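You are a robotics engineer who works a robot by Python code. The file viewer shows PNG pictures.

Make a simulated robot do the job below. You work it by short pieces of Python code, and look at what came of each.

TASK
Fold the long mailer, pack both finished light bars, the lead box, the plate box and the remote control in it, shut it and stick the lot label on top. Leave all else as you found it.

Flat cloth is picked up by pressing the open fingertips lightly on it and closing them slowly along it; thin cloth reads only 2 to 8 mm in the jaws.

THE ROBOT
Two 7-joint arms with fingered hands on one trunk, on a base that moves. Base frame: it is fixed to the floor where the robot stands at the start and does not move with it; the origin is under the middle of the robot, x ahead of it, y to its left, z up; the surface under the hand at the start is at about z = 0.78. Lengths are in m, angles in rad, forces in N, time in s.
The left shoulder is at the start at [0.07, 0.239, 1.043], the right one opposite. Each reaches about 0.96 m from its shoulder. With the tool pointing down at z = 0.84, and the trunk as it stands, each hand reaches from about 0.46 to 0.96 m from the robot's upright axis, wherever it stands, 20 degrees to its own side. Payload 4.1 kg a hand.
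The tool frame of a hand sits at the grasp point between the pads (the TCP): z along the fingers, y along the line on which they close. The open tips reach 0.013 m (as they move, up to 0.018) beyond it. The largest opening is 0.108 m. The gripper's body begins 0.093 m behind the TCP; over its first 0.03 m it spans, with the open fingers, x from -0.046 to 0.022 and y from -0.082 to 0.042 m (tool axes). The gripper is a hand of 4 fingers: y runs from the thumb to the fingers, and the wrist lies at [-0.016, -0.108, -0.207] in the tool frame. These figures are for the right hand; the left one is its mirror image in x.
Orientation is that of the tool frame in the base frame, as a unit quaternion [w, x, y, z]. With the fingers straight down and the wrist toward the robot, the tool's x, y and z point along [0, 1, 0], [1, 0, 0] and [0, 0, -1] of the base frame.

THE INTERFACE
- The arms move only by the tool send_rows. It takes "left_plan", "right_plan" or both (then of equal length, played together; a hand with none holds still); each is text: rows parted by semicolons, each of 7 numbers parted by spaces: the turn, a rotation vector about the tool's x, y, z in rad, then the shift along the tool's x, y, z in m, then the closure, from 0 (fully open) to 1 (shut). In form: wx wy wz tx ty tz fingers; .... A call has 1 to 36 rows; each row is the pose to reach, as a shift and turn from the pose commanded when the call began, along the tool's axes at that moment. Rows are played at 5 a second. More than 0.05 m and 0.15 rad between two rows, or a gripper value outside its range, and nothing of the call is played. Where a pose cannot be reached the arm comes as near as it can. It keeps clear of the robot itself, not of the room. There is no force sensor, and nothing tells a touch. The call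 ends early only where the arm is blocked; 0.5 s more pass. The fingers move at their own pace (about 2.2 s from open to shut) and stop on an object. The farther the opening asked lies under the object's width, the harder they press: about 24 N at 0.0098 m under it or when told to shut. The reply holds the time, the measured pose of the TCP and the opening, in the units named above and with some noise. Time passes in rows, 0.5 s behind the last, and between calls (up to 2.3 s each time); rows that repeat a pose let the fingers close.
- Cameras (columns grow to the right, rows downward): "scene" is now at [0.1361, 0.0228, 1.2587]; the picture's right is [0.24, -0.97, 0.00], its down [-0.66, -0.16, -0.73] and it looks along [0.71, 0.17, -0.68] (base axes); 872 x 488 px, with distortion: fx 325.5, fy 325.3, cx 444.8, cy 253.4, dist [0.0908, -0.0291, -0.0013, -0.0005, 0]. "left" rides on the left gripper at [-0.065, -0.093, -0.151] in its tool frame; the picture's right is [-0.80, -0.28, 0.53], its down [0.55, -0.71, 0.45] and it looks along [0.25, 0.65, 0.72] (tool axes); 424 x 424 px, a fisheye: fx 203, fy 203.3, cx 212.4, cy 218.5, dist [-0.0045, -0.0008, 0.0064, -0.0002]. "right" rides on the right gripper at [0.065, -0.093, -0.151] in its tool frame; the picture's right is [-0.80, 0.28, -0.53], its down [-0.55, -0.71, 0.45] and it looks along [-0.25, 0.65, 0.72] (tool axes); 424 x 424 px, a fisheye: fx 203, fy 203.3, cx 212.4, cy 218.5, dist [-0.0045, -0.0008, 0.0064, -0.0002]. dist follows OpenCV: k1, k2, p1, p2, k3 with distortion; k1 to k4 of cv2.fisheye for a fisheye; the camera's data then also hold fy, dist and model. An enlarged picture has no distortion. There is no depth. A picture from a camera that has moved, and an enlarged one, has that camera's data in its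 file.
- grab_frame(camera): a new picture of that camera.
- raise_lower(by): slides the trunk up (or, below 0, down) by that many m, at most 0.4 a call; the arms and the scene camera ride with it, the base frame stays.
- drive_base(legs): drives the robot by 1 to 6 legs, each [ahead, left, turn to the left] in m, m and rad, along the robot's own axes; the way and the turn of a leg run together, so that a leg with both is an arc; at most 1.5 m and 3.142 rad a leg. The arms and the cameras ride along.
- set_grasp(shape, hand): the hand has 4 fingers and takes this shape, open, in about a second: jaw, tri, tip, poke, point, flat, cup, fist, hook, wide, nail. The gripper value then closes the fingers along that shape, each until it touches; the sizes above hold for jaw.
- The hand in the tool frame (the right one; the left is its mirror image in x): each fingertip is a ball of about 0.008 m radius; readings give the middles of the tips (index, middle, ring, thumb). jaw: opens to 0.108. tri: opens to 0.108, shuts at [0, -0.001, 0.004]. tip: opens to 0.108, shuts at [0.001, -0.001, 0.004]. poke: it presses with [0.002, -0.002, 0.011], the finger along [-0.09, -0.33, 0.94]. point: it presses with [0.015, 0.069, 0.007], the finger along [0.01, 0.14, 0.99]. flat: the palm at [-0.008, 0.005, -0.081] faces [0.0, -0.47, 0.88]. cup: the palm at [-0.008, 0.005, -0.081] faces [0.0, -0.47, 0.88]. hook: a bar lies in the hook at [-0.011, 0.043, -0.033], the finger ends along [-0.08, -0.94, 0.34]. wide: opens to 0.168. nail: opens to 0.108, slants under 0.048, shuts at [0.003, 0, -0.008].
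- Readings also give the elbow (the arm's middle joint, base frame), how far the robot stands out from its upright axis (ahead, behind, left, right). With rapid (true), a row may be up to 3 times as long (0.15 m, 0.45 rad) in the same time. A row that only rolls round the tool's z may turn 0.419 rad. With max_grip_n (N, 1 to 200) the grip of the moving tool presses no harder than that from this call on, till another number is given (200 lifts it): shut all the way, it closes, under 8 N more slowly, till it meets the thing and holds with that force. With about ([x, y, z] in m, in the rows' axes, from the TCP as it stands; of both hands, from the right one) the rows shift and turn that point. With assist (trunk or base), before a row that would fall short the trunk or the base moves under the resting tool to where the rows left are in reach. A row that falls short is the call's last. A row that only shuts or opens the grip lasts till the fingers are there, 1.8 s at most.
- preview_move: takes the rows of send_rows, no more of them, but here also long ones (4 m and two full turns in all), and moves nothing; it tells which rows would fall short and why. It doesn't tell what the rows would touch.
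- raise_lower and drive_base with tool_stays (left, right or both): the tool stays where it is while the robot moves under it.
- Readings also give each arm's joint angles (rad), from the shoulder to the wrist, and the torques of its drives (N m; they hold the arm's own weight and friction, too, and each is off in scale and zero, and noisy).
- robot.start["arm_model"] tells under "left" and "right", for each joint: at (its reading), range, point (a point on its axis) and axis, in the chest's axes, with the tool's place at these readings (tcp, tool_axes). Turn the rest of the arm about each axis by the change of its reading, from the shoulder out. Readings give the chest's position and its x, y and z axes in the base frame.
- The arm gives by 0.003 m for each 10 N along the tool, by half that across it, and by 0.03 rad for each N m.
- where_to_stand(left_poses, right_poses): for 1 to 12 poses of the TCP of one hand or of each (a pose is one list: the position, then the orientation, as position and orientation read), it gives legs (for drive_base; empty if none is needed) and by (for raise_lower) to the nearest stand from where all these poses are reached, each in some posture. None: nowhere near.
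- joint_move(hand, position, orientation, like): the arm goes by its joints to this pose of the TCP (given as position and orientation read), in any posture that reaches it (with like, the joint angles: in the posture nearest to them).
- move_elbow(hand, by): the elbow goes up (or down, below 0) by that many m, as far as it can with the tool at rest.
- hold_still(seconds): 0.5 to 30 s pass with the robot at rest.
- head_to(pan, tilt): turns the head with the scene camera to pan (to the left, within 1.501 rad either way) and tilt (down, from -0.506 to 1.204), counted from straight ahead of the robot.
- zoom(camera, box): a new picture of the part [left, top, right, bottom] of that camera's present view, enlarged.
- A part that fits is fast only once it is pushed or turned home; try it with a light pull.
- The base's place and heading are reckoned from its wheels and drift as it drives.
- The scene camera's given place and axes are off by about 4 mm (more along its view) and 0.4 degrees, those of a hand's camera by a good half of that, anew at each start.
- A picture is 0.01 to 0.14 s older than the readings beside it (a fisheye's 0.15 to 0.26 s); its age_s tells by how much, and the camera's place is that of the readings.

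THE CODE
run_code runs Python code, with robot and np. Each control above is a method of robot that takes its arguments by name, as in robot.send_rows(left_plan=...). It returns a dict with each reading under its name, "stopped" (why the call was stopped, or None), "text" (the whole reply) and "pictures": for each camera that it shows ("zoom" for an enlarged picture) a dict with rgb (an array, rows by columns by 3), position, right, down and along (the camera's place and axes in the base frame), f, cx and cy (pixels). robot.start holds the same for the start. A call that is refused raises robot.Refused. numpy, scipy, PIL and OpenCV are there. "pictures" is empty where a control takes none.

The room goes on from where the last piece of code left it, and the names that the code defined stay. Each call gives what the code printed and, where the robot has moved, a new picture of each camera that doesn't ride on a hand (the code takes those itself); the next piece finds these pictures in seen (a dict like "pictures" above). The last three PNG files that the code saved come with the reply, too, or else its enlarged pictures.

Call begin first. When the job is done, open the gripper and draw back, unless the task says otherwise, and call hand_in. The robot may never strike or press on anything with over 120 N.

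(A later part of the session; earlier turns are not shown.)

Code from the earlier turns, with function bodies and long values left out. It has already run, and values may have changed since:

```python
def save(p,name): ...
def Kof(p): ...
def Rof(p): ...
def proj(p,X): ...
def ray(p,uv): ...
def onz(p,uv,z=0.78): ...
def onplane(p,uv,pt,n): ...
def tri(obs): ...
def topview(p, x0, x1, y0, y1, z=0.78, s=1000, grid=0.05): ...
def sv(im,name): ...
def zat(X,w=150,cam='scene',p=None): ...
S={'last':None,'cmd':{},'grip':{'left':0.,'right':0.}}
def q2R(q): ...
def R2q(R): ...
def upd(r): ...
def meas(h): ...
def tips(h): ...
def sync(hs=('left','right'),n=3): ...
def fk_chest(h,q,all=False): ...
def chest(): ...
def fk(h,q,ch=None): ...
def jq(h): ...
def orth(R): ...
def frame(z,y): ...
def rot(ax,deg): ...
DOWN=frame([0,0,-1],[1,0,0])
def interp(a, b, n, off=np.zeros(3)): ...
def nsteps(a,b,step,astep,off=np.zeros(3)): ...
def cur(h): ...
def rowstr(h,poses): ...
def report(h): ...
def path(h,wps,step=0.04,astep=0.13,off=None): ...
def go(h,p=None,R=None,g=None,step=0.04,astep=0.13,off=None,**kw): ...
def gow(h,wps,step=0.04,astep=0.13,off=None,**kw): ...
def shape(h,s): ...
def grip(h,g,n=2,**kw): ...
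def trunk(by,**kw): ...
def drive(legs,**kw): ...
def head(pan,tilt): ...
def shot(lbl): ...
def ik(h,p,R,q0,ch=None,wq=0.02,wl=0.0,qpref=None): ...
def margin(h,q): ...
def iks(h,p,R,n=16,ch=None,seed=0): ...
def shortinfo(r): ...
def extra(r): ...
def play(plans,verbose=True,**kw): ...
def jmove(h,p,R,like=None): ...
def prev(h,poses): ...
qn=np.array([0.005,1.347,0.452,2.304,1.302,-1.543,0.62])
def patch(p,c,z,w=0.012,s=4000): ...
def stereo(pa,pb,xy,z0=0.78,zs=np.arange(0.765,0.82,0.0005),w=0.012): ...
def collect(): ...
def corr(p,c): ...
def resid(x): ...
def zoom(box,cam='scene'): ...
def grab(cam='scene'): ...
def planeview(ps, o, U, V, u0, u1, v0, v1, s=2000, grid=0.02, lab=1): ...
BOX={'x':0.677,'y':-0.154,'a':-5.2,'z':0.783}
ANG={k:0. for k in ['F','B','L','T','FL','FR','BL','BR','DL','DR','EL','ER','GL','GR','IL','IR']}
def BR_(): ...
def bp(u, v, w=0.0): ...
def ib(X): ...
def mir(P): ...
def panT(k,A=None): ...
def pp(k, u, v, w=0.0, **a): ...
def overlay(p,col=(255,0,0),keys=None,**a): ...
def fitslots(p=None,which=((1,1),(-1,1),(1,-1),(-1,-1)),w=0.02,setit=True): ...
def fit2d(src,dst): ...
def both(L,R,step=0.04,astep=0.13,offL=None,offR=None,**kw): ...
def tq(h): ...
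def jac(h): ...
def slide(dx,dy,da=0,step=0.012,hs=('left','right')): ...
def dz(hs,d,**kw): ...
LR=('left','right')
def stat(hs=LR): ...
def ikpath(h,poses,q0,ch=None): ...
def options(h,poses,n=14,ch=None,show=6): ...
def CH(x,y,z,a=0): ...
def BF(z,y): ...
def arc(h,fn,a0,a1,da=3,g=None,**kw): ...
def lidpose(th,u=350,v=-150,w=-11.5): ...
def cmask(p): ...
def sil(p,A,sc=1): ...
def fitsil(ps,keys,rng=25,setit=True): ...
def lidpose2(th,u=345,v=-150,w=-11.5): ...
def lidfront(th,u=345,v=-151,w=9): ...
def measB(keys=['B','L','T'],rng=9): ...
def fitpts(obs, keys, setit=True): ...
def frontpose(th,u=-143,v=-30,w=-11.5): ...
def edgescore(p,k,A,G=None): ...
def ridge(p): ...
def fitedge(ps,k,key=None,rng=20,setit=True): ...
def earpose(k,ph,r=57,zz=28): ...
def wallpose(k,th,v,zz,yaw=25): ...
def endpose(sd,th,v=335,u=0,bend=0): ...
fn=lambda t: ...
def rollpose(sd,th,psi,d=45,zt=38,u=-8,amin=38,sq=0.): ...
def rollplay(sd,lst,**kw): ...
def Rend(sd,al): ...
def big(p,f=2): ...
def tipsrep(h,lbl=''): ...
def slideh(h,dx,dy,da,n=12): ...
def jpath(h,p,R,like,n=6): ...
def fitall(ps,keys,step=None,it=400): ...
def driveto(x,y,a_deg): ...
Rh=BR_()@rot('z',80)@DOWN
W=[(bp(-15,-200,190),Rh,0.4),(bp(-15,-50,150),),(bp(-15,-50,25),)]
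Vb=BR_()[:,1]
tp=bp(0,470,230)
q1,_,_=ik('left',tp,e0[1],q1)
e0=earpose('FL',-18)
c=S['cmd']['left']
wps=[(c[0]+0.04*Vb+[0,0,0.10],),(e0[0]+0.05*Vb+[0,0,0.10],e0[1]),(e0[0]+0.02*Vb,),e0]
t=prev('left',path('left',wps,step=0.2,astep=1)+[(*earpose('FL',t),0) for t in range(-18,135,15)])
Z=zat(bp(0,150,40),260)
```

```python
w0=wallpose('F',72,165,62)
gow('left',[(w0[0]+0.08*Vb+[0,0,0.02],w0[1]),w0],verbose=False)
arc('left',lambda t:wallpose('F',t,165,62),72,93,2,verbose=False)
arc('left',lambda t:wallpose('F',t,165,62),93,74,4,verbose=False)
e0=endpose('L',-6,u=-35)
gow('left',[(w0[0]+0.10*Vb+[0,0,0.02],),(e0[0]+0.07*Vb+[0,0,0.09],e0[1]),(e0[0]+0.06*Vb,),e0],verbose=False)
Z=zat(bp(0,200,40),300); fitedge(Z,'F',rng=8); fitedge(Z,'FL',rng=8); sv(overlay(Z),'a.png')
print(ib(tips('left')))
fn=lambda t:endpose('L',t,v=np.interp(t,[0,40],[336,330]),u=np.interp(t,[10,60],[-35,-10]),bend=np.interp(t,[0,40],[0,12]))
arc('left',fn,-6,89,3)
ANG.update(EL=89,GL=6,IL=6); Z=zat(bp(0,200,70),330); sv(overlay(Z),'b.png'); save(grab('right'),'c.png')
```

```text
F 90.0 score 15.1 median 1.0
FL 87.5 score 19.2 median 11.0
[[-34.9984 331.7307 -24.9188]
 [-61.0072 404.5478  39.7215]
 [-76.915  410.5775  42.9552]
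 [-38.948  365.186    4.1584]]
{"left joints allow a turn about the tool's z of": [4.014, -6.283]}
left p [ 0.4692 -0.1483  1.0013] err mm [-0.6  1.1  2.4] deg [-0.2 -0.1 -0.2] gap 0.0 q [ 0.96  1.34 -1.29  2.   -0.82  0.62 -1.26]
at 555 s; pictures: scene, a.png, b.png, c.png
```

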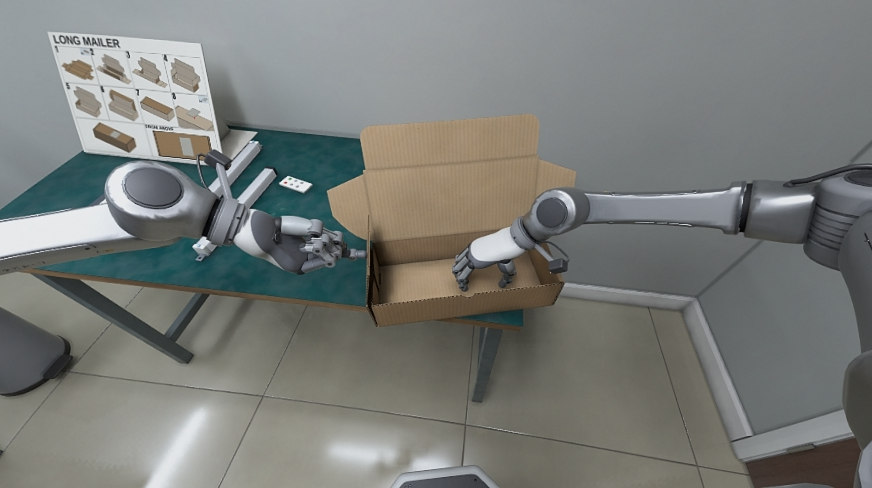

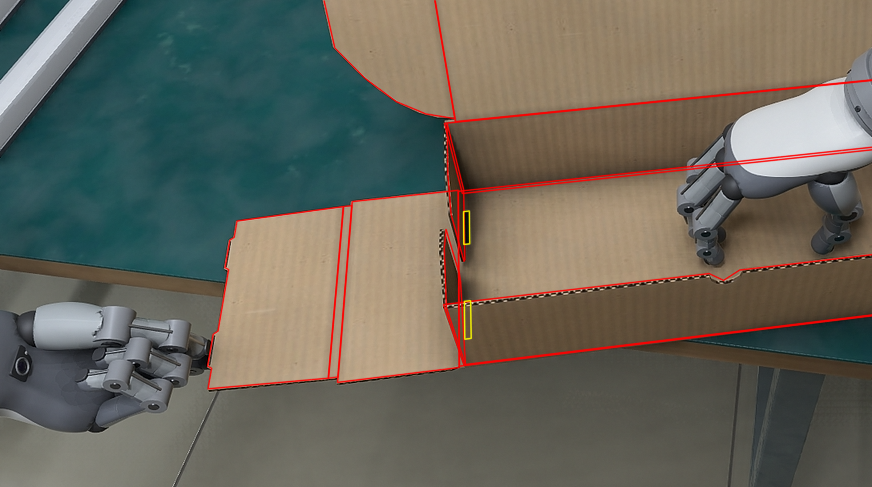

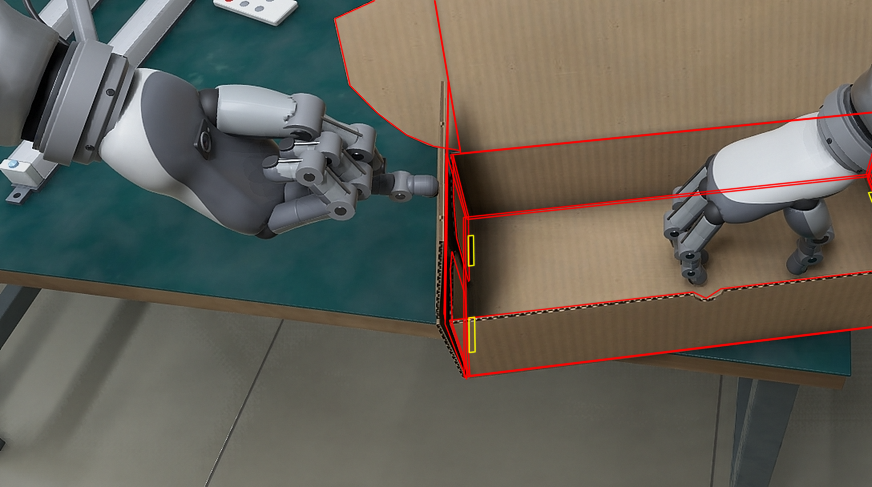

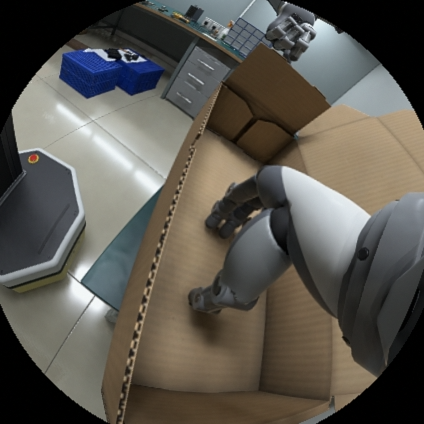

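```python
arc('left',fn,89,40,4,verbose=False)
go('left',S['cmd']['left'][0]+0.14*Vb+[0,0,0.05],verbose=False)
ANG.update(EL=55,GL=0,IL=0); Z=zat(bp(0,220,60),330); fitsil(Z,['EL','IL'],rng=12); sv(overlay(Z),'a.png')
shape('left','jaw')
r0=rollpose('L',45,3)
tp=bp(-20,450,170)
q1=jpath('left',tp,r0[1],[0.39,1.3,-0.94,1.38,-0.21,1.21,0.99],n=5)
jmove('left',tp,r0[1],like=q1)
gow('left',[(r0[0]+0.04*Vb+[0,0,0.02],r0[1],r0[2]),r0],verbose=True)
print(ib(tips('left')), fk('left',jq('left'))[2][4:])
Z=zat(bp(0,260,60),420); sv(overlay(Z),'b.png')
```

```text
{'EL': 51.7, 'IL': 2.0}
q1 [ 0.399   1.3392 -0.8853  1.3733 -0.0611  1.4511  1.0505] err 0.0 0.0
  tcp [0.403  0.096  1.0013] wrist [0.3502 0.2572 1.0623] elbow [0.029  0.2889 1.2177]
  tcp [0.4366 0.1111 0.9879] wrist [0.3642 0.265  1.0476] elbow [0.0402 0.2895 1.1898]
  tcp [0.447  0.1212 0.9641] wrist [0.3763 0.2727 1.0316] elbow [0.0506 0.2879 1.1617]
  tcp [0.4359 0.1201 0.9479] wrist [0.3861 0.2803 1.0139] elbow [0.0601 0.2839 1.1334]
  tcp [0.4159 0.1136 0.953 ] wrist [0.3935 0.2877 0.9943] elbow [0.0687 0.2776 1.1052]
left p [0.4158 0.1139 0.952 ] err mm [-0.1  0.3 -1. ] deg [ 0.1  0.1 -0.1] gap 0.1048 q [ 0.38  1.34 -0.86  1.39 -0.07  1.44  1.05]
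{"left joints allow a turn about the tool's z of": [4.363, -4.712]}
left p [ 0.4581 -0.0168  0.838 ] err mm [ 0.6  0.5 -1.5] deg [ 0.1 -0.  -0.1] gap 0.0725 q [ 0.41  1.04 -0.96  1.38 -0.21  1.19  0.98]
[[-15.417  283.3682  87.774 ]
 [  2.7854 284.0648  86.1997]
 [ 20.6874 286.1773  90.437 ]
 [ -2.7638 338.3582  17.9492]] [[0.1995 0.243  0.946 ]
 [0.422  0.2082 0.8832]
 [0.434  0.1546 0.882 ]]
at 566 s; pictures: scene, a.png, b.png
```

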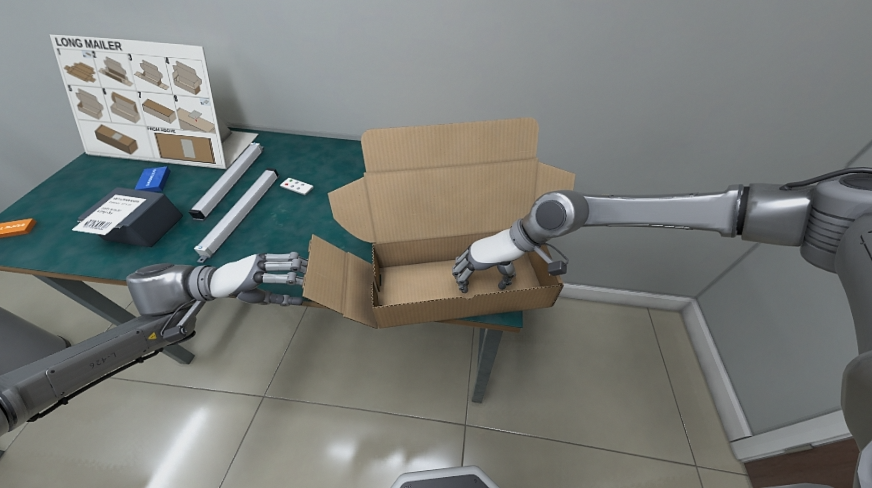

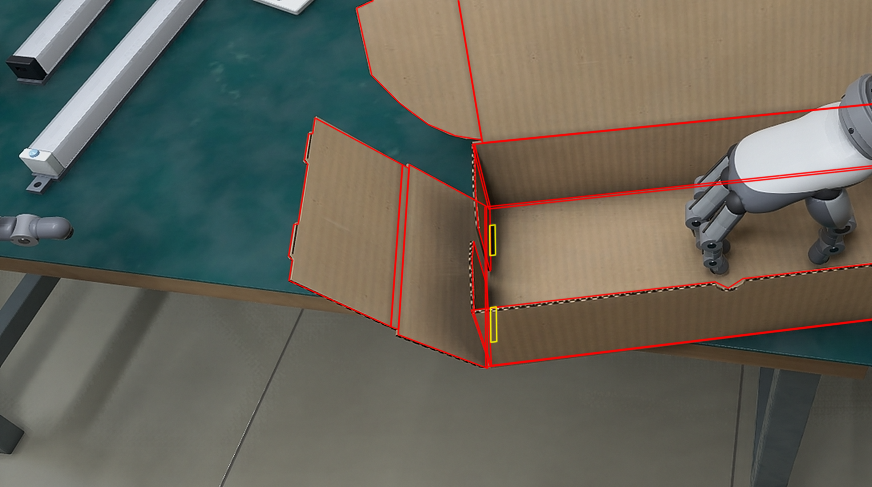

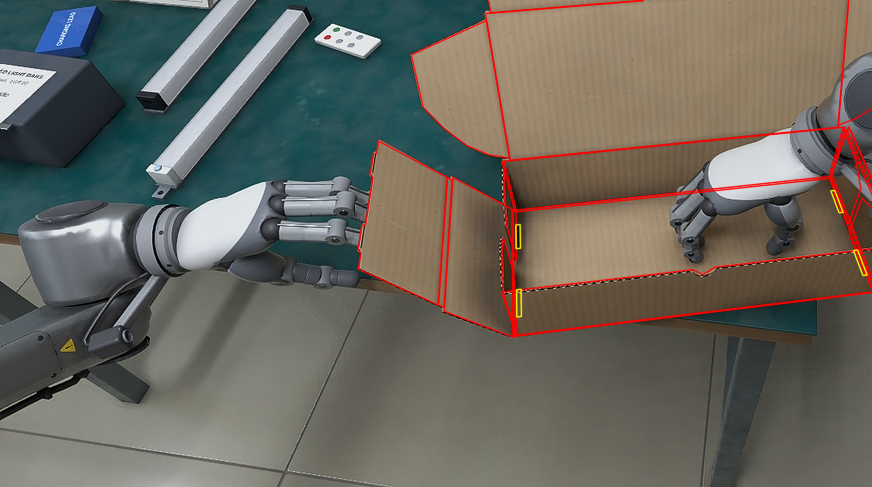

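```python
rollplay('L',[rollpose('L',t,np.interp(t,[45,80],[3,10]),amin=np.interp(t,[45,60],[41,46])) for t in np.linspace(45,90,16)]+[rollpose('L',90,p,amin=46) for p in np.linspace(14,62,11)])
ANG.update(EL=90,GL=31,IL=31); Z=zat(bp(0,170,70),330); sv(overlay(Z),'a.png')
rollplay('L',[rollpose('L',90,p,amin=46) for p in np.linspace(62,120,20)],max_grip_n=200)
print(ib(tips('left')))
ANG.update(GL=60,IL=60); Z=zat(bp(0,150,60),260); sv(overlay(Z),'b.png'); sv(big(zat(bp(0,170,50),170,'right')),'c.png')
```

```text
{"left joints allow a turn about the tool's z of": [6.283, -3.316]}
left p [ 0.4857 -0.1483  0.8712] err mm [-1.3  0.4 -0.3] deg [-0.2  0.  -0. ] gap 0.0736 q [ 0.56  0.99 -1.05  1.66 -0.38  0.76  1.21]
{"left joints allow a turn about the tool's z of": [6.283, -2.967]}
left p [ 0.4901 -0.1634  0.8416] err mm [ 0.1 -1.3  1.3] deg [ 0.1 -0.1  0.1] gap 0.0511 q [ 0.76  1.02 -1.27  1.7  -0.56  0.58  1.43]
[[-16.7014 132.1578  71.2028]
 [  1.6981 131.9683  71.49  ]
 [ 18.6892 136.1051  72.5895]
 [ -6.3904 191.2617  40.4733]]
at 576 s; pictures: scene, a.png, b.png, c.png
```

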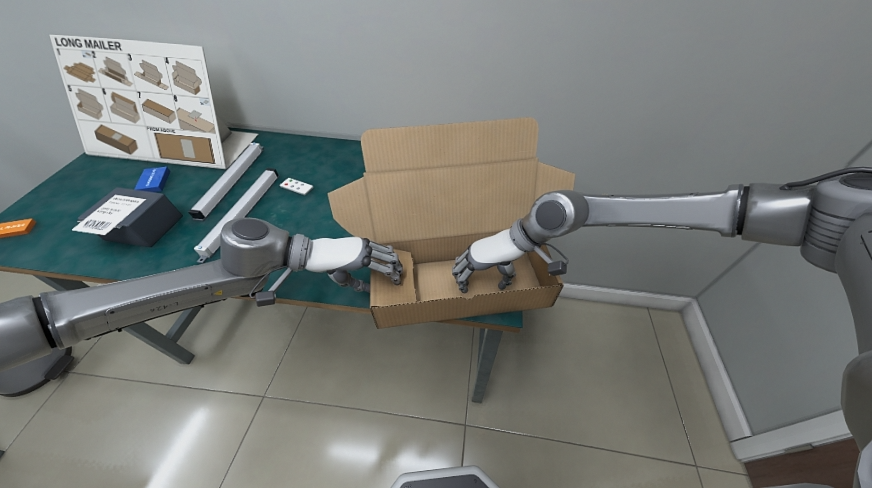

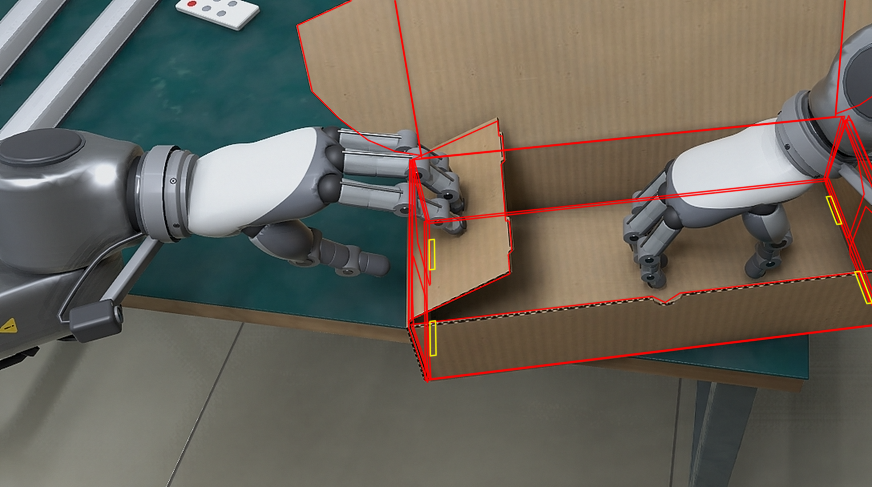

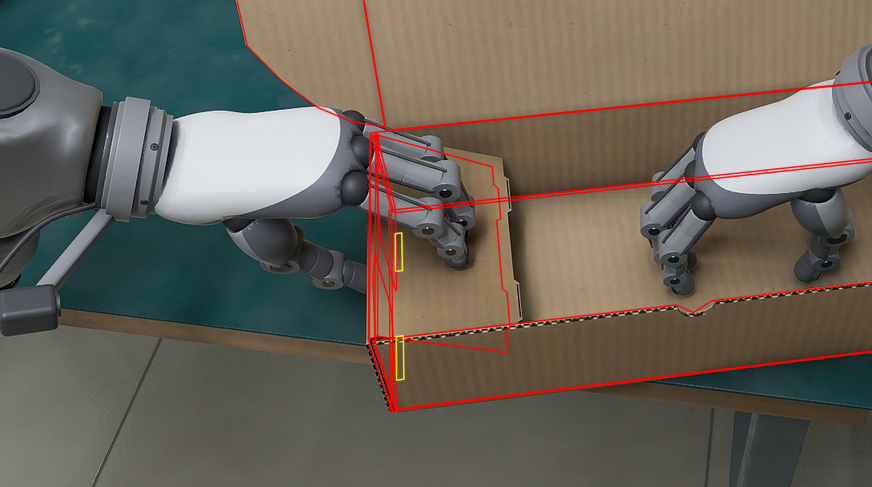

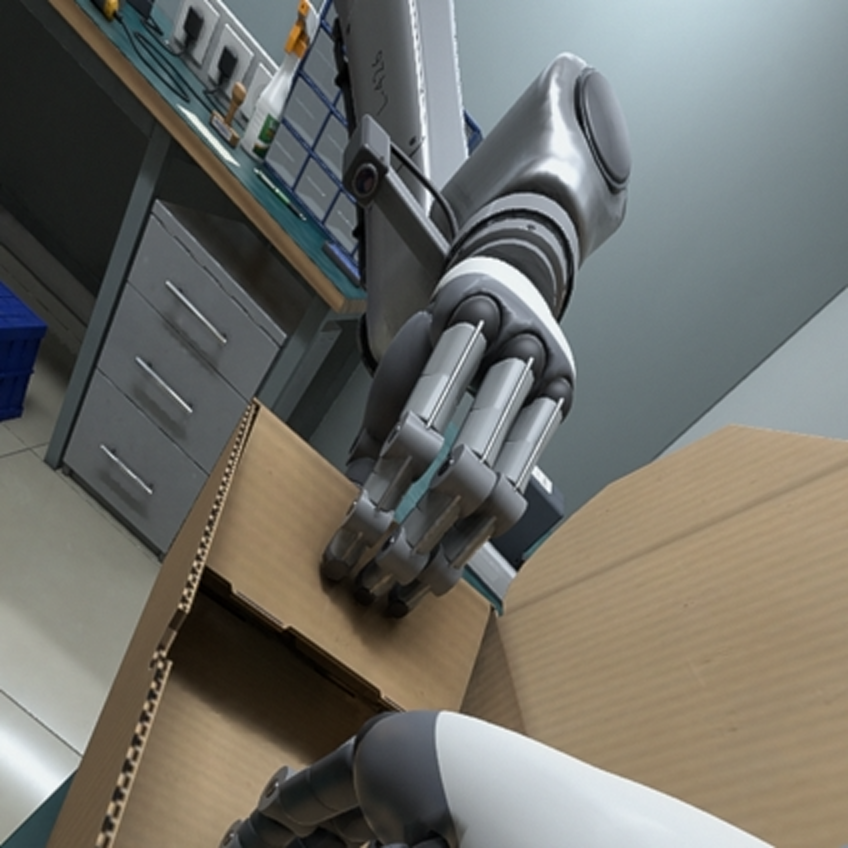

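```python
rollplay('L',[rollpose('L',90,p) for p in np.linspace(120,160,14)],verbose=False); tipsrep('left')
grip('left',0.62,n=2,verbose=False)
go('left',bp(-8,169,22),Rend('L',92),step=0.004,verbose=False); tipsrep('left')
grip('left',1.0,n=5,verbose=False); tipsrep('left')
def tipsv(h): t=ib(tips(h)); return (t[:3,1].mean()+t[3,1])/2
for al,v,z in ((86,172,21),(80,172,21),(74,173,21),(82,176,20),(90,177,19),(82,178,20),(74,179,21),(82,180,20),(90,180,19)):
    go('left',bp(-8,v,z),Rend('L',al),astep=0.04,verbose=False); tipsrep('left',al)
sv(big(zat(bp(0,165,25),100,'right')),'a.png')
Z=zat(bp(0,170,50),160); sv(np.clip(Z['rgb'].astype(float)*1.3,0,255).astype(np.uint8),'b.png')
```

```text
gap 0.0273 [153.7  43.9 153.6  44.3 146.5  48.1 189.8  40.1] [0.4 0.6 0.5]
 gap 0.0413 [139.4  17.1 139.5  17.4 138.8  20.6 197.3  19.7] [ 1.1 -0.9 -0.3]
 gap 0.0271 [151.4  17.9 151.8  17.1 151.9  20.8 188.8  18.9] [-0.3  2.6 -1. ]
86 gap 0.0264 [153.6  19.2 153.7  18.4 154.7  21.6 188.9  18.5] [ 1.4  2.3 -0.8]
80 gap 0.0242 [157.4  20.2 156.   22.4 158.   24.1 188.9  17.6] [0.8 2.6 0.3]
74 gap 0.0238 [161.4  22.1 160.2  24.3 162.4  25.8 190.5  16.7] [-0.5  5.4  0.4]
82 gap 0.0216 [161.7  20.9 160.6  22.  162.7  25.7 190.3  19.1] [-0.2  2.3  1.6]
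90 gap 0.02 [159.2  18.4 159.   19.6 160.6  22.2 190.   19.2] [ 0.7 -1.3  2.3]
82 gap 0.0171 [164.9  19.7 162.9  20.8 163.6  23.7 189.   18.1] [0.5 0.6 0.9]
74 gap 0.0132 [168.5  21.  168.   21.7 167.4  25.3 189.4  17.5] [-0.5  1.9 -0.6]
82 gap 0.0137 [168.1  19.  167.9  21.7 167.7  24.6 189.4  18.5] [-0.4  0.6  0.2]
90 gap 0.0131 [167.7  17.9 167.8  21.3 168.2  22.5 188.9  20.4] [-0.9 -0.2  1.9]
at 596 s; pictures: scene, a.png, b.png
```

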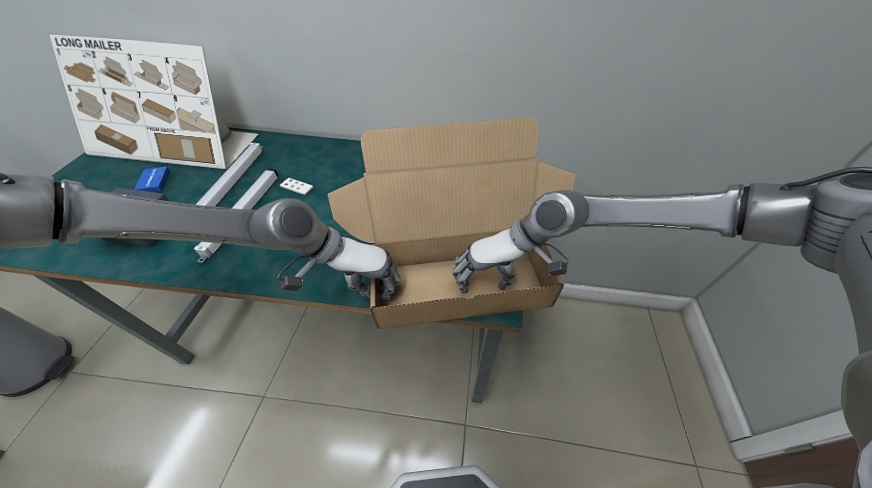

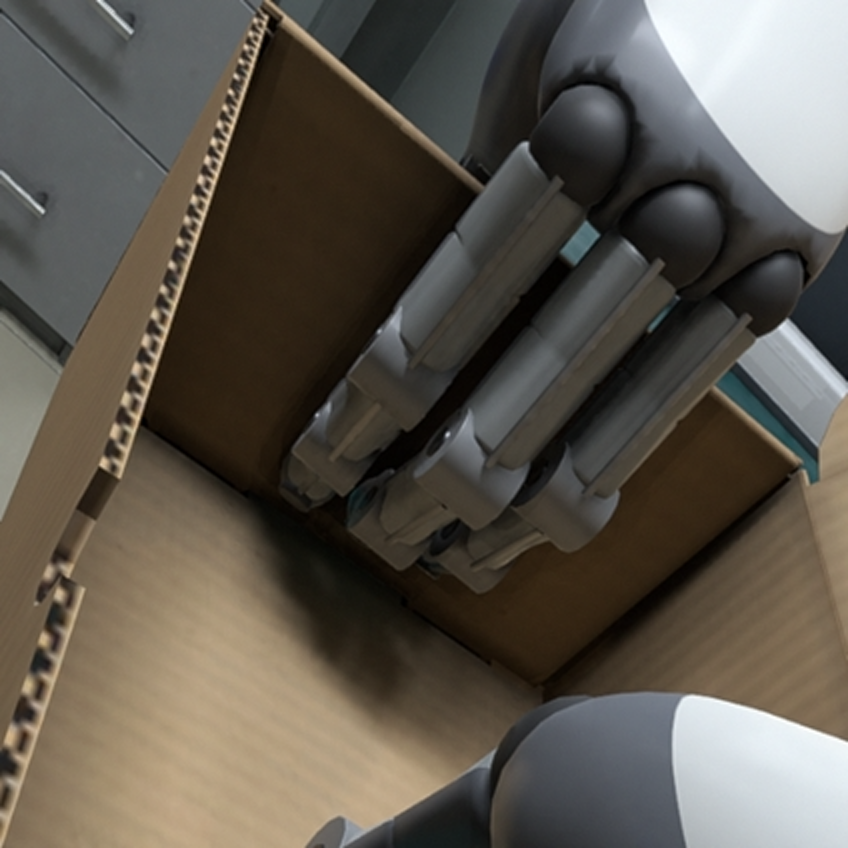

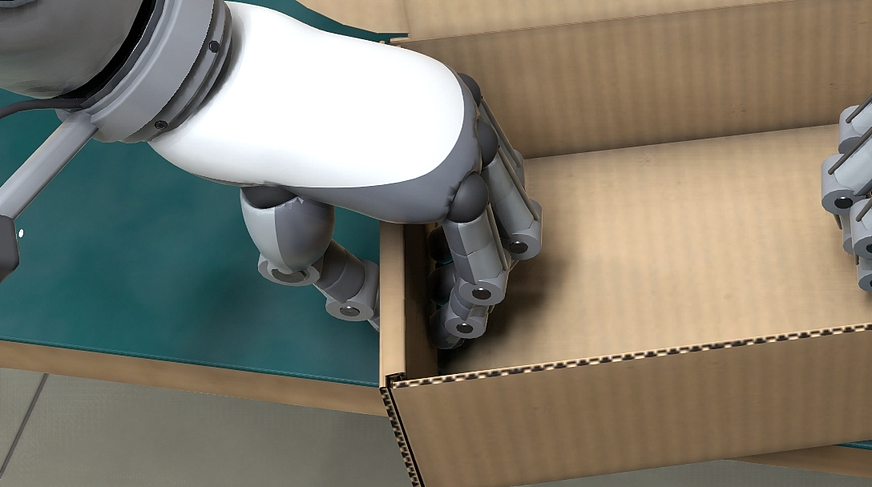

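```python
for al,v,z in ((82,180,20),(74,180,21),(82,180,20),(90,180,19),(82,180,20),(74,180,21),(82,180,20),(90,179.5,19)):
    go('left',bp(-8,v,z),Rend('L',al),astep=0.04,verbose=False); tipsrep('left',al)
grip('left',0.65,n=3,verbose=False)
gow('left',[(bp(-8,180,110),Rend('L',90)),(bp(-30,300,150),Rend('L',70))],step=0.02,verbose=False)
ANG.update(EL=89,GL=90.5,IL=90.5)
Z=zat(bp(0,170,40),130); fitedge(Z,'F',rng=6)
sv(np.clip(Z['rgb'].astype(float)*1.5,0,255).astype(np.uint8),'a.png'); sv(overlay(Z,keys=['floor','F','B','EL','GL','IL']),'b.png')
Zl=zat(bp(0,172,25),100,'right'); sv(np.clip(big(Zl).astype(float)*1.8,0,255).astype(np.uint8),'c.png')
```

```text
82 gap 0.0123 [168.5  18.4 167.5  20.4 169.   22.9 189.9  18. ] [-0.3  1.1 -0.3]
74 gap 0.0132 [168.1  19.8 169.   20.5 168.5  23.6 188.2  17.2] [-0.4  1.6 -1.4]
82 gap 0.0133 [168.8  18.6 168.4  18.9 168.4  22.2 189.2  17.5] [-0.3  1.1 -0.3]
90 gap 0.0125 [170.3  16.6 169.3  19.6 169.6  22.1 188.8  18.5] [0.7 1.3 1.4]
82 gap 0.0123 [169.   20.4 168.   21.2 167.5  24.1 189.   19.8] [0.2 0.6 2. ]
74 gap 0.0123 [169.8  20.6 168.9  22.  167.9  25.8 189.7  17.4] [-1.2  1.3 -0.3]
82 gap 0.0126 [169.5  19.3 168.5  20.5 169.1  24.  189.6  18.6] [-1.3  0.9  0.8]
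90 gap 0.0126 [168.4  15.9 167.4  17.7 167.8  20.6 187.6  17.2] [-0.7 -0.   0.1]
F 89.0 score 6.2 median 0.3
at 611 s; pictures: scene, a.png, b.png, c.png
```

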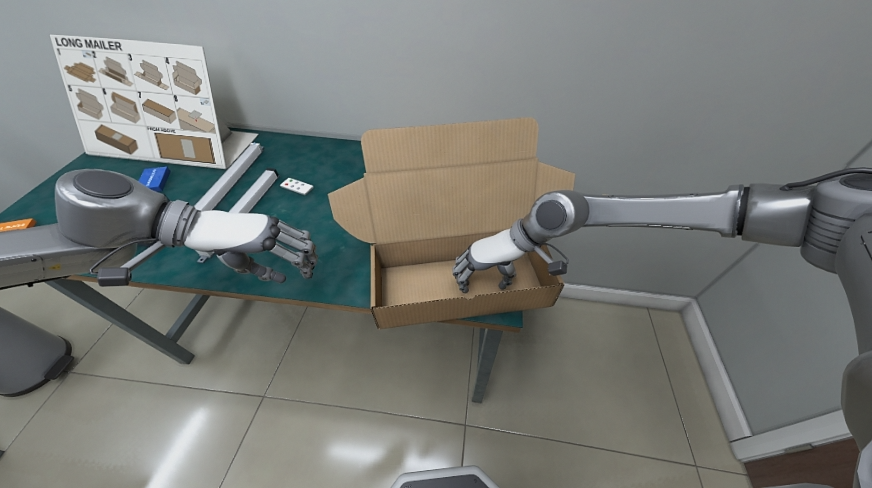

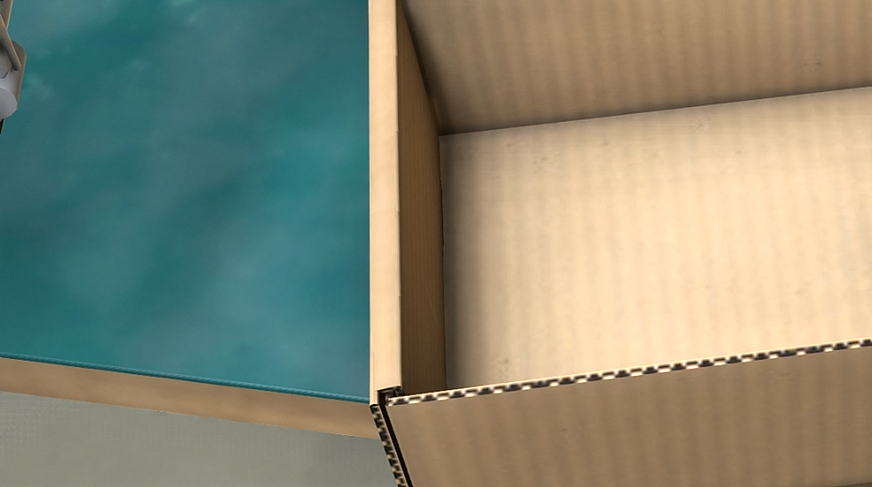

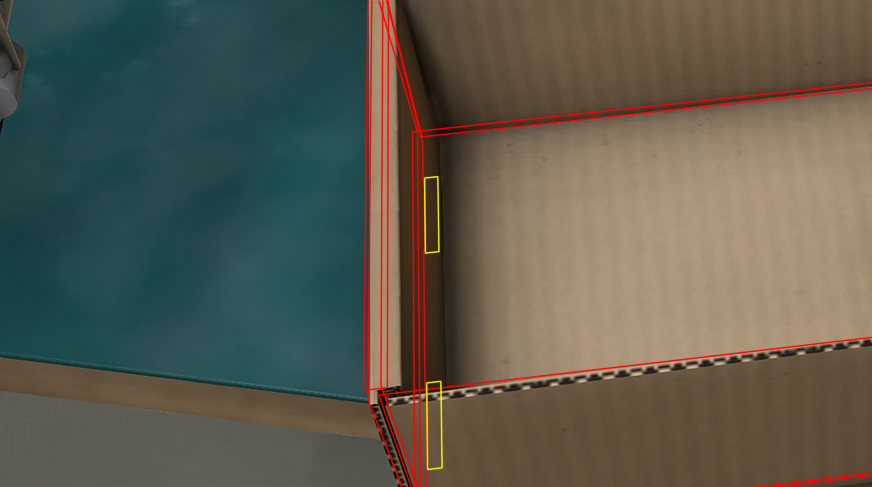

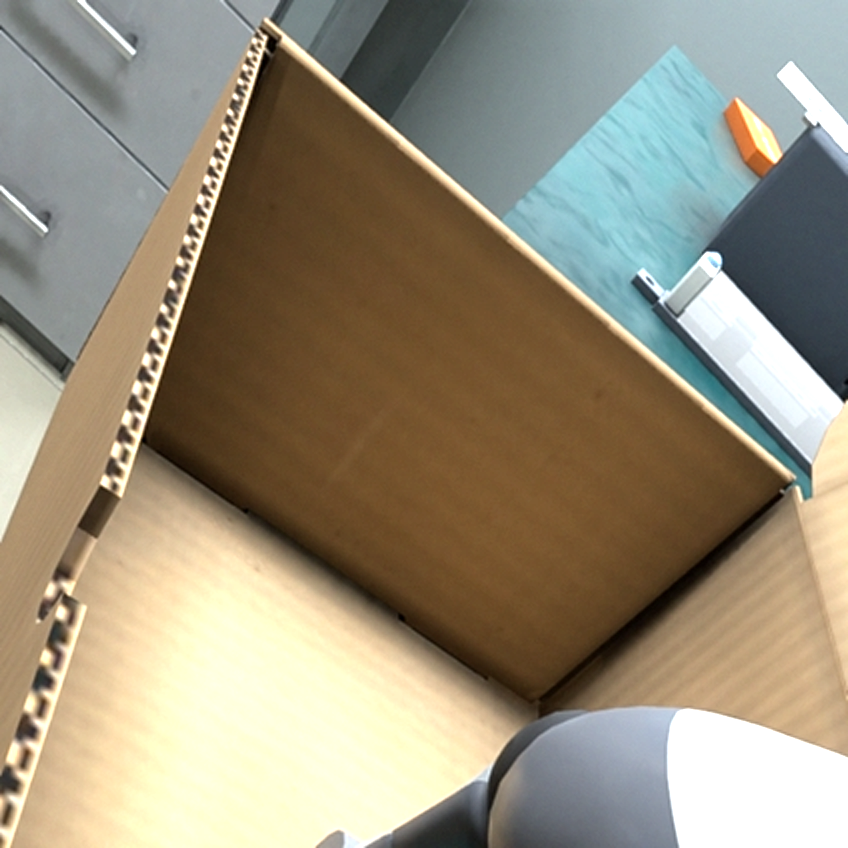

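```python
go('right',S['cmd']['right'][0]+[0,0,0.03],step=0.01,verbose=False)
go('right',bp(-15,-60,130),verbose=False)
go('right',bp(-30,-290,150),Rend('R',75),verbose=False)
sync(n=1)
Z=zat(bp(0,0,90),520); fitall(Z,['x','y','a','B','L']); fitedge(Z,'F',rng=6); sv(overlay(Z),'a.png')
both((bp(-8,180,120),Rend('L',85),0.62),(bp(-8,-180,120),Rend('R',85),0.62),verbose=False)
both((bp(-8,180,50),),(bp(-8,-180,50),),step=0.02)
play({h:[(*S['cmd'][h],1.0)]*4 for h in LR},max_grip_n=12); tipsrep('left');tipsrep('right')
```

```text
{'x': 0.5341, 'y': -0.3225, 'a': 13.2, 'B': 88.0, 'L': -20.3} 7358.0
F 90.0 score 18.3 median 4.5
{"left joints allow a turn about the tool's z of": [6.283, -2.618], "right joints allow a turn about the tool's z of": [0.698, -6.283]}
left p [ 0.4845 -0.1446  0.8335] err mm [-0.7  4.4  0.5] deg [ 0.  -0.1  0.3] gap 0.0409 q [ 1.25  1.06 -1.76  1.77 -0.87  0.43  1.94]
right p [ 0.5666 -0.4998  0.8313] err mm [-0.7 -0.3 -1.7] deg [0.1 0.  0. ] gap 0.0421 q [ 0.84  1.2  -1.23  1.56 -0.92  0.94  1.62]
{"left joints allow a turn about the tool's z of": [6.283, -2.618], "right joints allow a turn about the tool's z of": [0.698, -6.283]}
left p [ 0.4845 -0.1446  0.8333] err mm [-0.7  4.4  0.3] deg [-0.1 -0.   0. ] gap 0.0085 q [ 1.25  1.06 -1.76  1.77 -0.87  0.43  1.94]
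right p [ 0.5667 -0.5     0.8312] err mm [-0.6 -0.5 -1.8] deg [0.1 0.  0.2] gap 0.0075 q [ 0.84  1.2  -1.23  1.56 -0.92  0.94  1.62]
 gap 0.0085 [171.1  48.3 170.4  48.6 169.7  51.7 191.4  46.6] [-0.7  4.4  0.3]
 gap 0.0075 [-170.4   45.2 -169.2   45.1 -169.    48.7 -189.9   44.1] [-0.6 -0.5 -1.8]
at 623 s; pictures: scene, a.png
```

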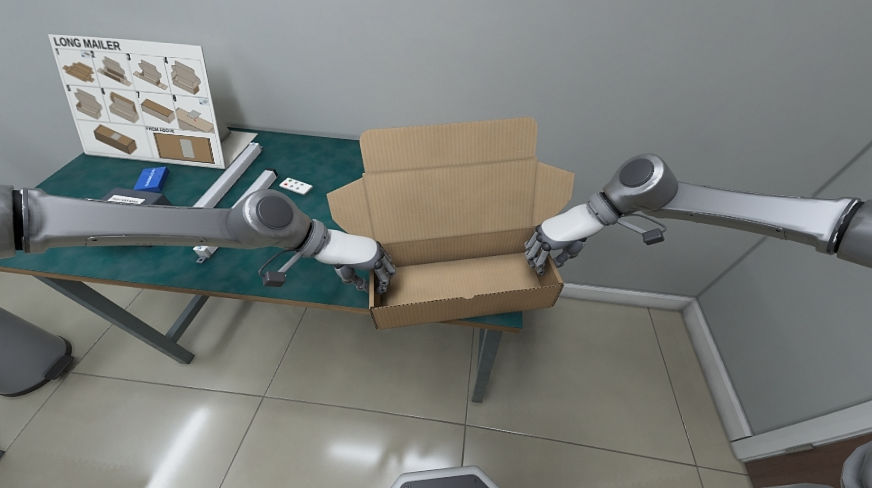

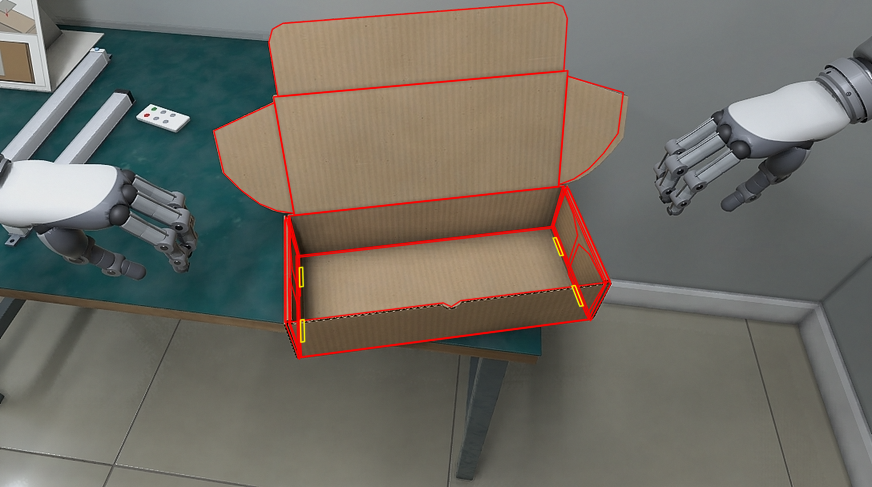

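```python
def carry2(x,y,a,lift=0.008,n=22):
    c=np.array([BOX['x'],BOX['y'],0]); d=np.array([x-BOX['x'],y-BOX['y'],0]); da=a-BOX['a']; pl={}
    for h in LR:
        p0,R0,g=cur(h); L=[(p0+[0,0,lift/2],R0,g),(p0+[0,0,lift],R0,g)]
        for i in range(1,n+1):
            s_=(1-np.cos(np.pi*i/n))/2; Rz=rot('z',da*s_); L.append((Rz@(p0-c)+c+d*s_+[0,0,lift],Rz@R0,g))
        p,R,_=L[-1]; L+=[(p-[0,0,lift*k/3],R,g) for k in(1,2,3)]
        pl[h]=L
    play(pl); BOX.update(x=x,y=y,a=a)
carry2(0.60,-0.21,-2.5)
play({h:[(*S['cmd'][h],0.62)]*3 for h in LR},verbose=False,max_grip_n=200)
both((bp(-8,180,130),),(bp(-8,-180,130),),step=0.025,verbose=False)
both((bp(-140,330,230),BR_()@rot('z',-50)@DOWN),(bp(-140,-380,230),Rend('R',75)),verbose=True)
Z=zat(bp(0,0,90),480); fitall(Z,['x','y','a','B','L']); fitedge(Z,'F',rng=6); sv(overlay(Z),'a.png')
```

```text
{"left joints allow a turn about the tool's z of": [6.283, -1.396], "right joints allow a turn about the tool's z of": [0.349, -6.283]}
left p [ 0.5991 -0.025   0.8345] err mm [-0.8  4.8  1.5] deg [-0.2  0.2  0.2] gap 0.0071 q [ 1.19  0.9  -1.6   1.07 -0.61  1.11  1.33]
right p [ 0.5834 -0.3876  0.8303] err mm [-0.8  1.9 -2.7] deg [-0.3  0.1  0.2] gap 0.0061 q [ 1.    1.06 -1.36  1.61 -1.13  0.64  2.14]
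{"left joints allow a turn about the tool's z of": [5.411, -0.524], "right joints allow a turn about the tool's z of": [0.873, -4.014]}
left p [0.4742 0.1305 1.0171] err mm [-0.3  4.7  4.1] deg [-0.1 -0.  -0.1] gap 0.0412 q [ 1.33  1.64 -1.59  1.68 -0.74  0.86  2.  ]
right p [ 0.4429 -0.5814  1.0122] err mm [-0.7  2.1 -0.8] deg [-0.2 -0.2  0.3] gap 0.0399 q [ 0.54  1.93 -1.03  2.17 -0.33  0.71  1.4 ]
{'x': 0.6003, 'y': -0.2079, 'a': -2.6, 'B': 88.5, 'L': -20.6} 10818.0
F 89.5 score 18.0 median 4.9
at 635 s; pictures: scene, a.png
```

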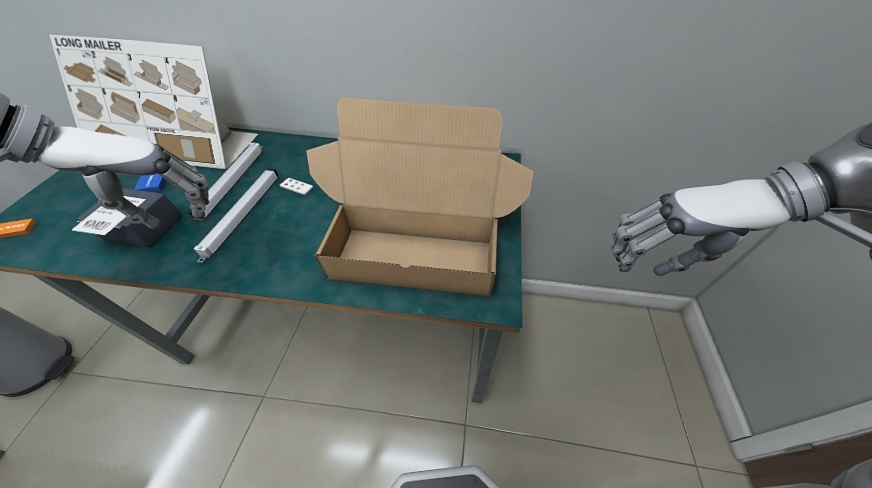

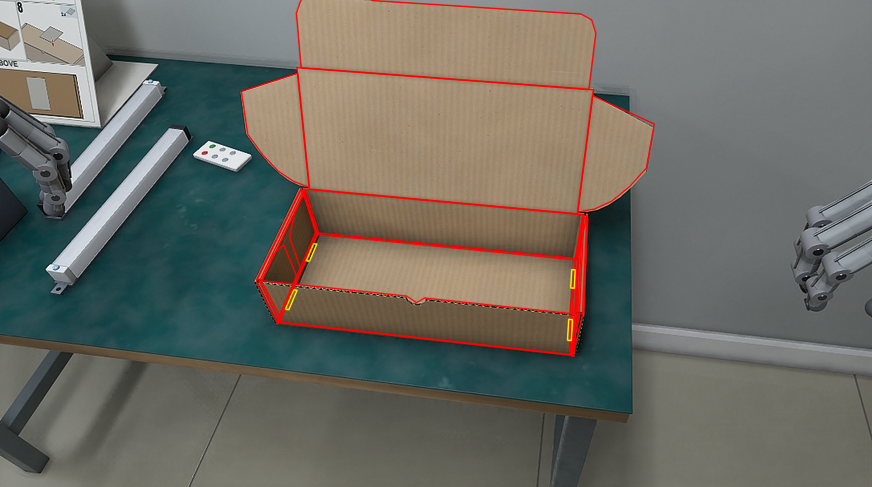

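```python
def basept(a,l,z):
    X,Y,H=S['last']['robot x, y, heading']; return np.array([X,Y,z])+rot('z',np.degrees(H))@np.array([a,l,0])
def baseR(): return rot('z',np.degrees(S['last']['robot x, y, heading'][2]))
def park(h,z=1.08,a=0.46,l=0.5,show=False):
    s_=1 if h=='left' else -1; p=basept(a,s_*l,z); R=baseR()@DOWN
    q1=jpath(h,p,R,qn) if show else ik(h,p,R,qn)[0]
    jmove(h,p,R,like=q1)
go('right',S['cmd']['right'][0]+[0,-0.12,0.04],verbose=False)
go('left',S['cmd']['left'][0]+[-0.04,0.08,0.06],verbose=False)
park('right',show=True); park('left',show=True)
```

```text
q1 [-0.0768  1.2911  0.5363  2.3108  1.2881 -1.562   0.5619] err 0.0 0.0
  tcp [ 0.4386 -0.702   1.0499] wrist [ 0.4499 -0.8176  1.1877] elbow [ 0.1475 -0.9046  1.3682]
  tcp [ 0.5806 -0.6259  1.093 ] wrist [ 0.5159 -0.7506  1.2059] elbow [ 0.191  -0.917   1.3252]
  tcp [ 0.6656 -0.6111  1.142 ] wrist [ 0.5478 -0.7158  1.2293] elbow [ 0.2173 -0.926   1.2725]
  tcp [ 0.6875 -0.6485  1.1514] wrist [ 0.5495 -0.7166  1.2453] elbow [ 0.2247 -0.932   1.2145]
  tcp [ 0.6422 -0.7038  1.1208] wrist [ 0.522  -0.7441  1.2489] elbow [ 0.2127 -0.9345  1.155 ]
  tcp [ 0.5369 -0.7589  1.08  ] wrist [ 0.4656 -0.7874  1.243 ] elbow [ 0.1819 -0.9319  1.0978]
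right p [ 0.5366 -0.7589  1.0801] err mm [-0.3  0.   0.1] deg [ 0.  -0.3  0. ] gap 0.0399 q [-0.1   1.29  0.56  2.32  1.29 -1.56  0.56]
q1 [-0.053   1.3023  0.497   2.3067  1.2876 -1.5432  0.5696] err 0.0 0.0
  tcp [0.4328 0.2081 1.0786] wrist [0.3998 0.2773 1.2417] elbow [0.0474 0.2734 1.3089]
  tcp [0.5649 0.1192 1.1782] wrist [0.4491 0.2139 1.2789] elbow [0.0741 0.2791 1.2802]
  tcp [0.6203 0.1233 1.2578] wrist [0.4596 0.1929 1.3007] elbow [0.0834 0.2846 1.2373]
  tcp [0.609  0.1841 1.2441] wrist [0.4371 0.2041 1.2945] elbow [0.0704 0.2878 1.1877]
  tcp [0.525  0.2248 1.1598] wrist [0.3812 0.2222 1.2684] elbow [0.0334 0.2858 1.1399]
  tcp [0.3696 0.227  1.08  ] wrist [0.2929 0.2305 1.2431] elbow [-0.0259  0.2752  1.1032]
left p [0.3697 0.2262 1.0796] err mm [ 0.1 -0.8 -0.4] deg [-0.1 -0.1  0.2] gap 0.0408 q [-0.07  1.31  0.52  2.32  1.3  -1.54  0.58]
at 646 s; pictures: scene
```

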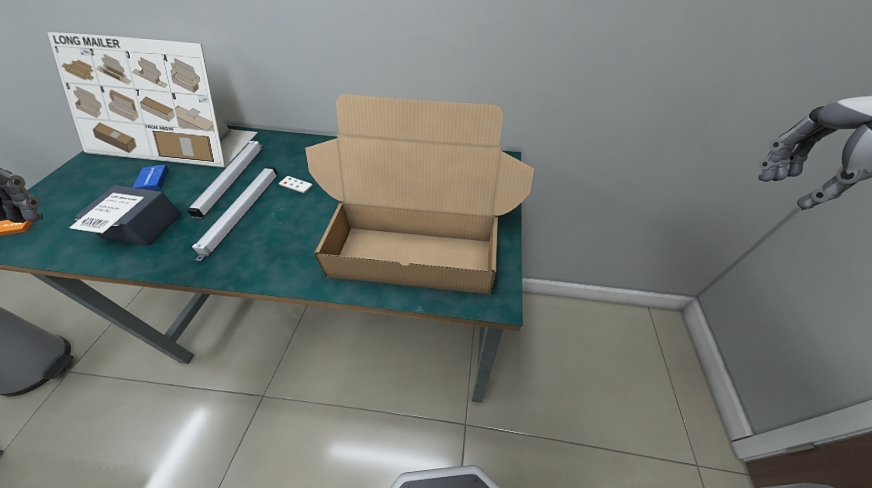

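```python
drive([[0,0,-0.168]])
driveto(0.02,0.10,0)
head(0.9,0.6); pl=grab(); save(pl,'c.png')
head(0.25,0.7); P=grab()
Za=zat([0.62,0.30,0.79],150,p=P); Zb=zat([0.90,0.27,0.79],150,p=P)
save(Za,'a.png'); save(Zb,'b.png')
```

```text
[-0.0043, -0.3398, 0.015]
[0.0241, 0.1049, -0.018]
at 654 s; pictures: scene, c.png, a.png, b.png
```

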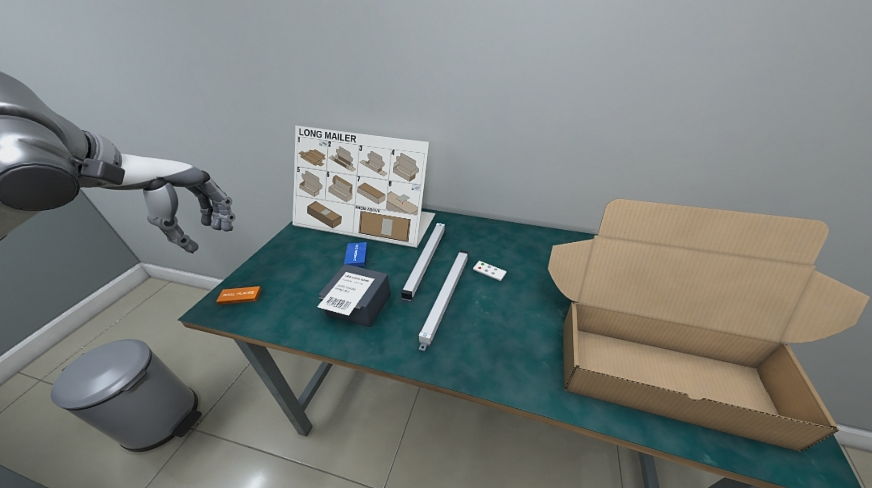

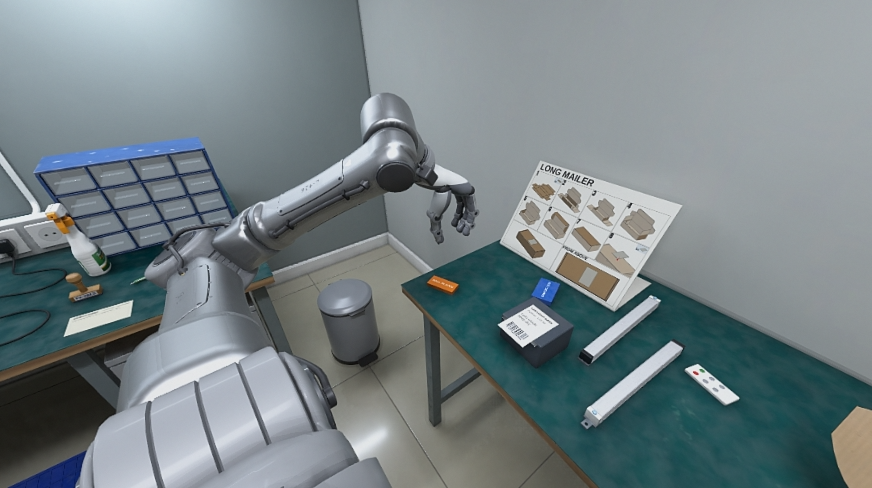

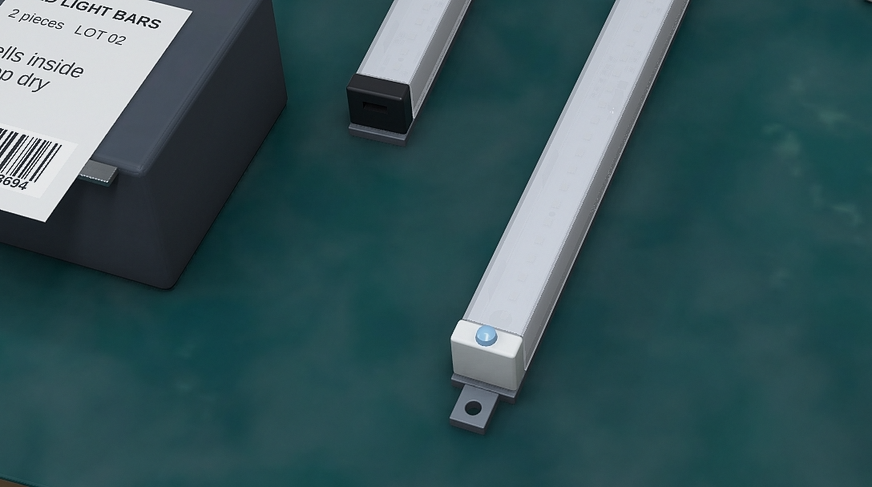

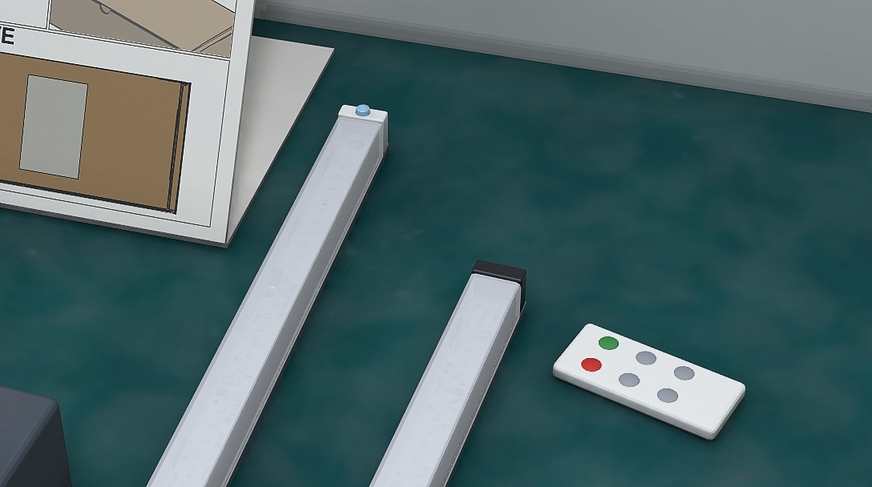

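```python
Zc=zat([0.80,0.54,0.79],150,p=P); Zd=zat([0.60,0.76,0.79],150,p=P); Ze=zat([0.64,0.50,0.85],150,p=P)
trunk(0.22); head(0.25,0.85); P2=grab()
Za2=zat([0.62,0.30,0.79],130,p=P2); Zb2=zat([0.90,0.27,0.79],130,p=P2); Zc2=zat([0.80,0.54,0.79],130,p=P2); Zd2=zat([0.60,0.76,0.79],130,p=P2); Ze2=zat([0.64,0.50,0.85],130,p=P2)
def st2(pa,pb,uv,zs=np.arange(0.775,0.92,0.0005),w=0.008):
    X=onz(pa,uv,0.8)[0]; b=stereo(pa,pb,X[:2],0.8,zs,w); return np.round(b[2],4),round(float(b[0]),2)
print('bar1 button',st2(Za,Za2,(486,336)),'lug hole',st2(Za,Za2,(473,408)),'cap corner',st2(Za,Za2,(517,357),w=0.005))
print('bar2 cap',st2(Za,Za2,(381,80)),'far button',st2(Zb,Zb2,(363,110)),'bar1 far cap',st2(Zb,Zb2,(498,275)))
print('remote red',st2(Zb,Zb2,(591,365)),st2(Zb,Zb2,(668,396)))
sv(planeview([Za2,Zb2,P2],[0,0,0.812],[1,0,0],[0,1,0],0.5,1.05,0.08,0.44,s=2000,grid=0.02,lab=1),'a.png')
save(Zc,'b.png'); save(Zd,'c.png')
```

```text
bar1 button (array([0.5713, 0.2637, 0.808 ]), 0.97) lug hole (array([0.5548, 0.2652, 0.785 ]), 0.99) cap corner (array([0.5625, 0.2493, 0.8115]), 0.86)
bar2 cap (array([0.6874, 0.3424, 0.8075]), 1.0) far button (array([0.9818, 0.3273, 0.809 ]), 0.97) bar1 far cap (array([0.8632, 0.2312, 0.8075]), 1.0)
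remote red (array([0.8287, 0.1794, 0.7895]), 0.98) (array([0.8155, 0.1413, 0.7895]), 0.99)
at 659 s; pictures: scene, a.png, b.png, c.png
```

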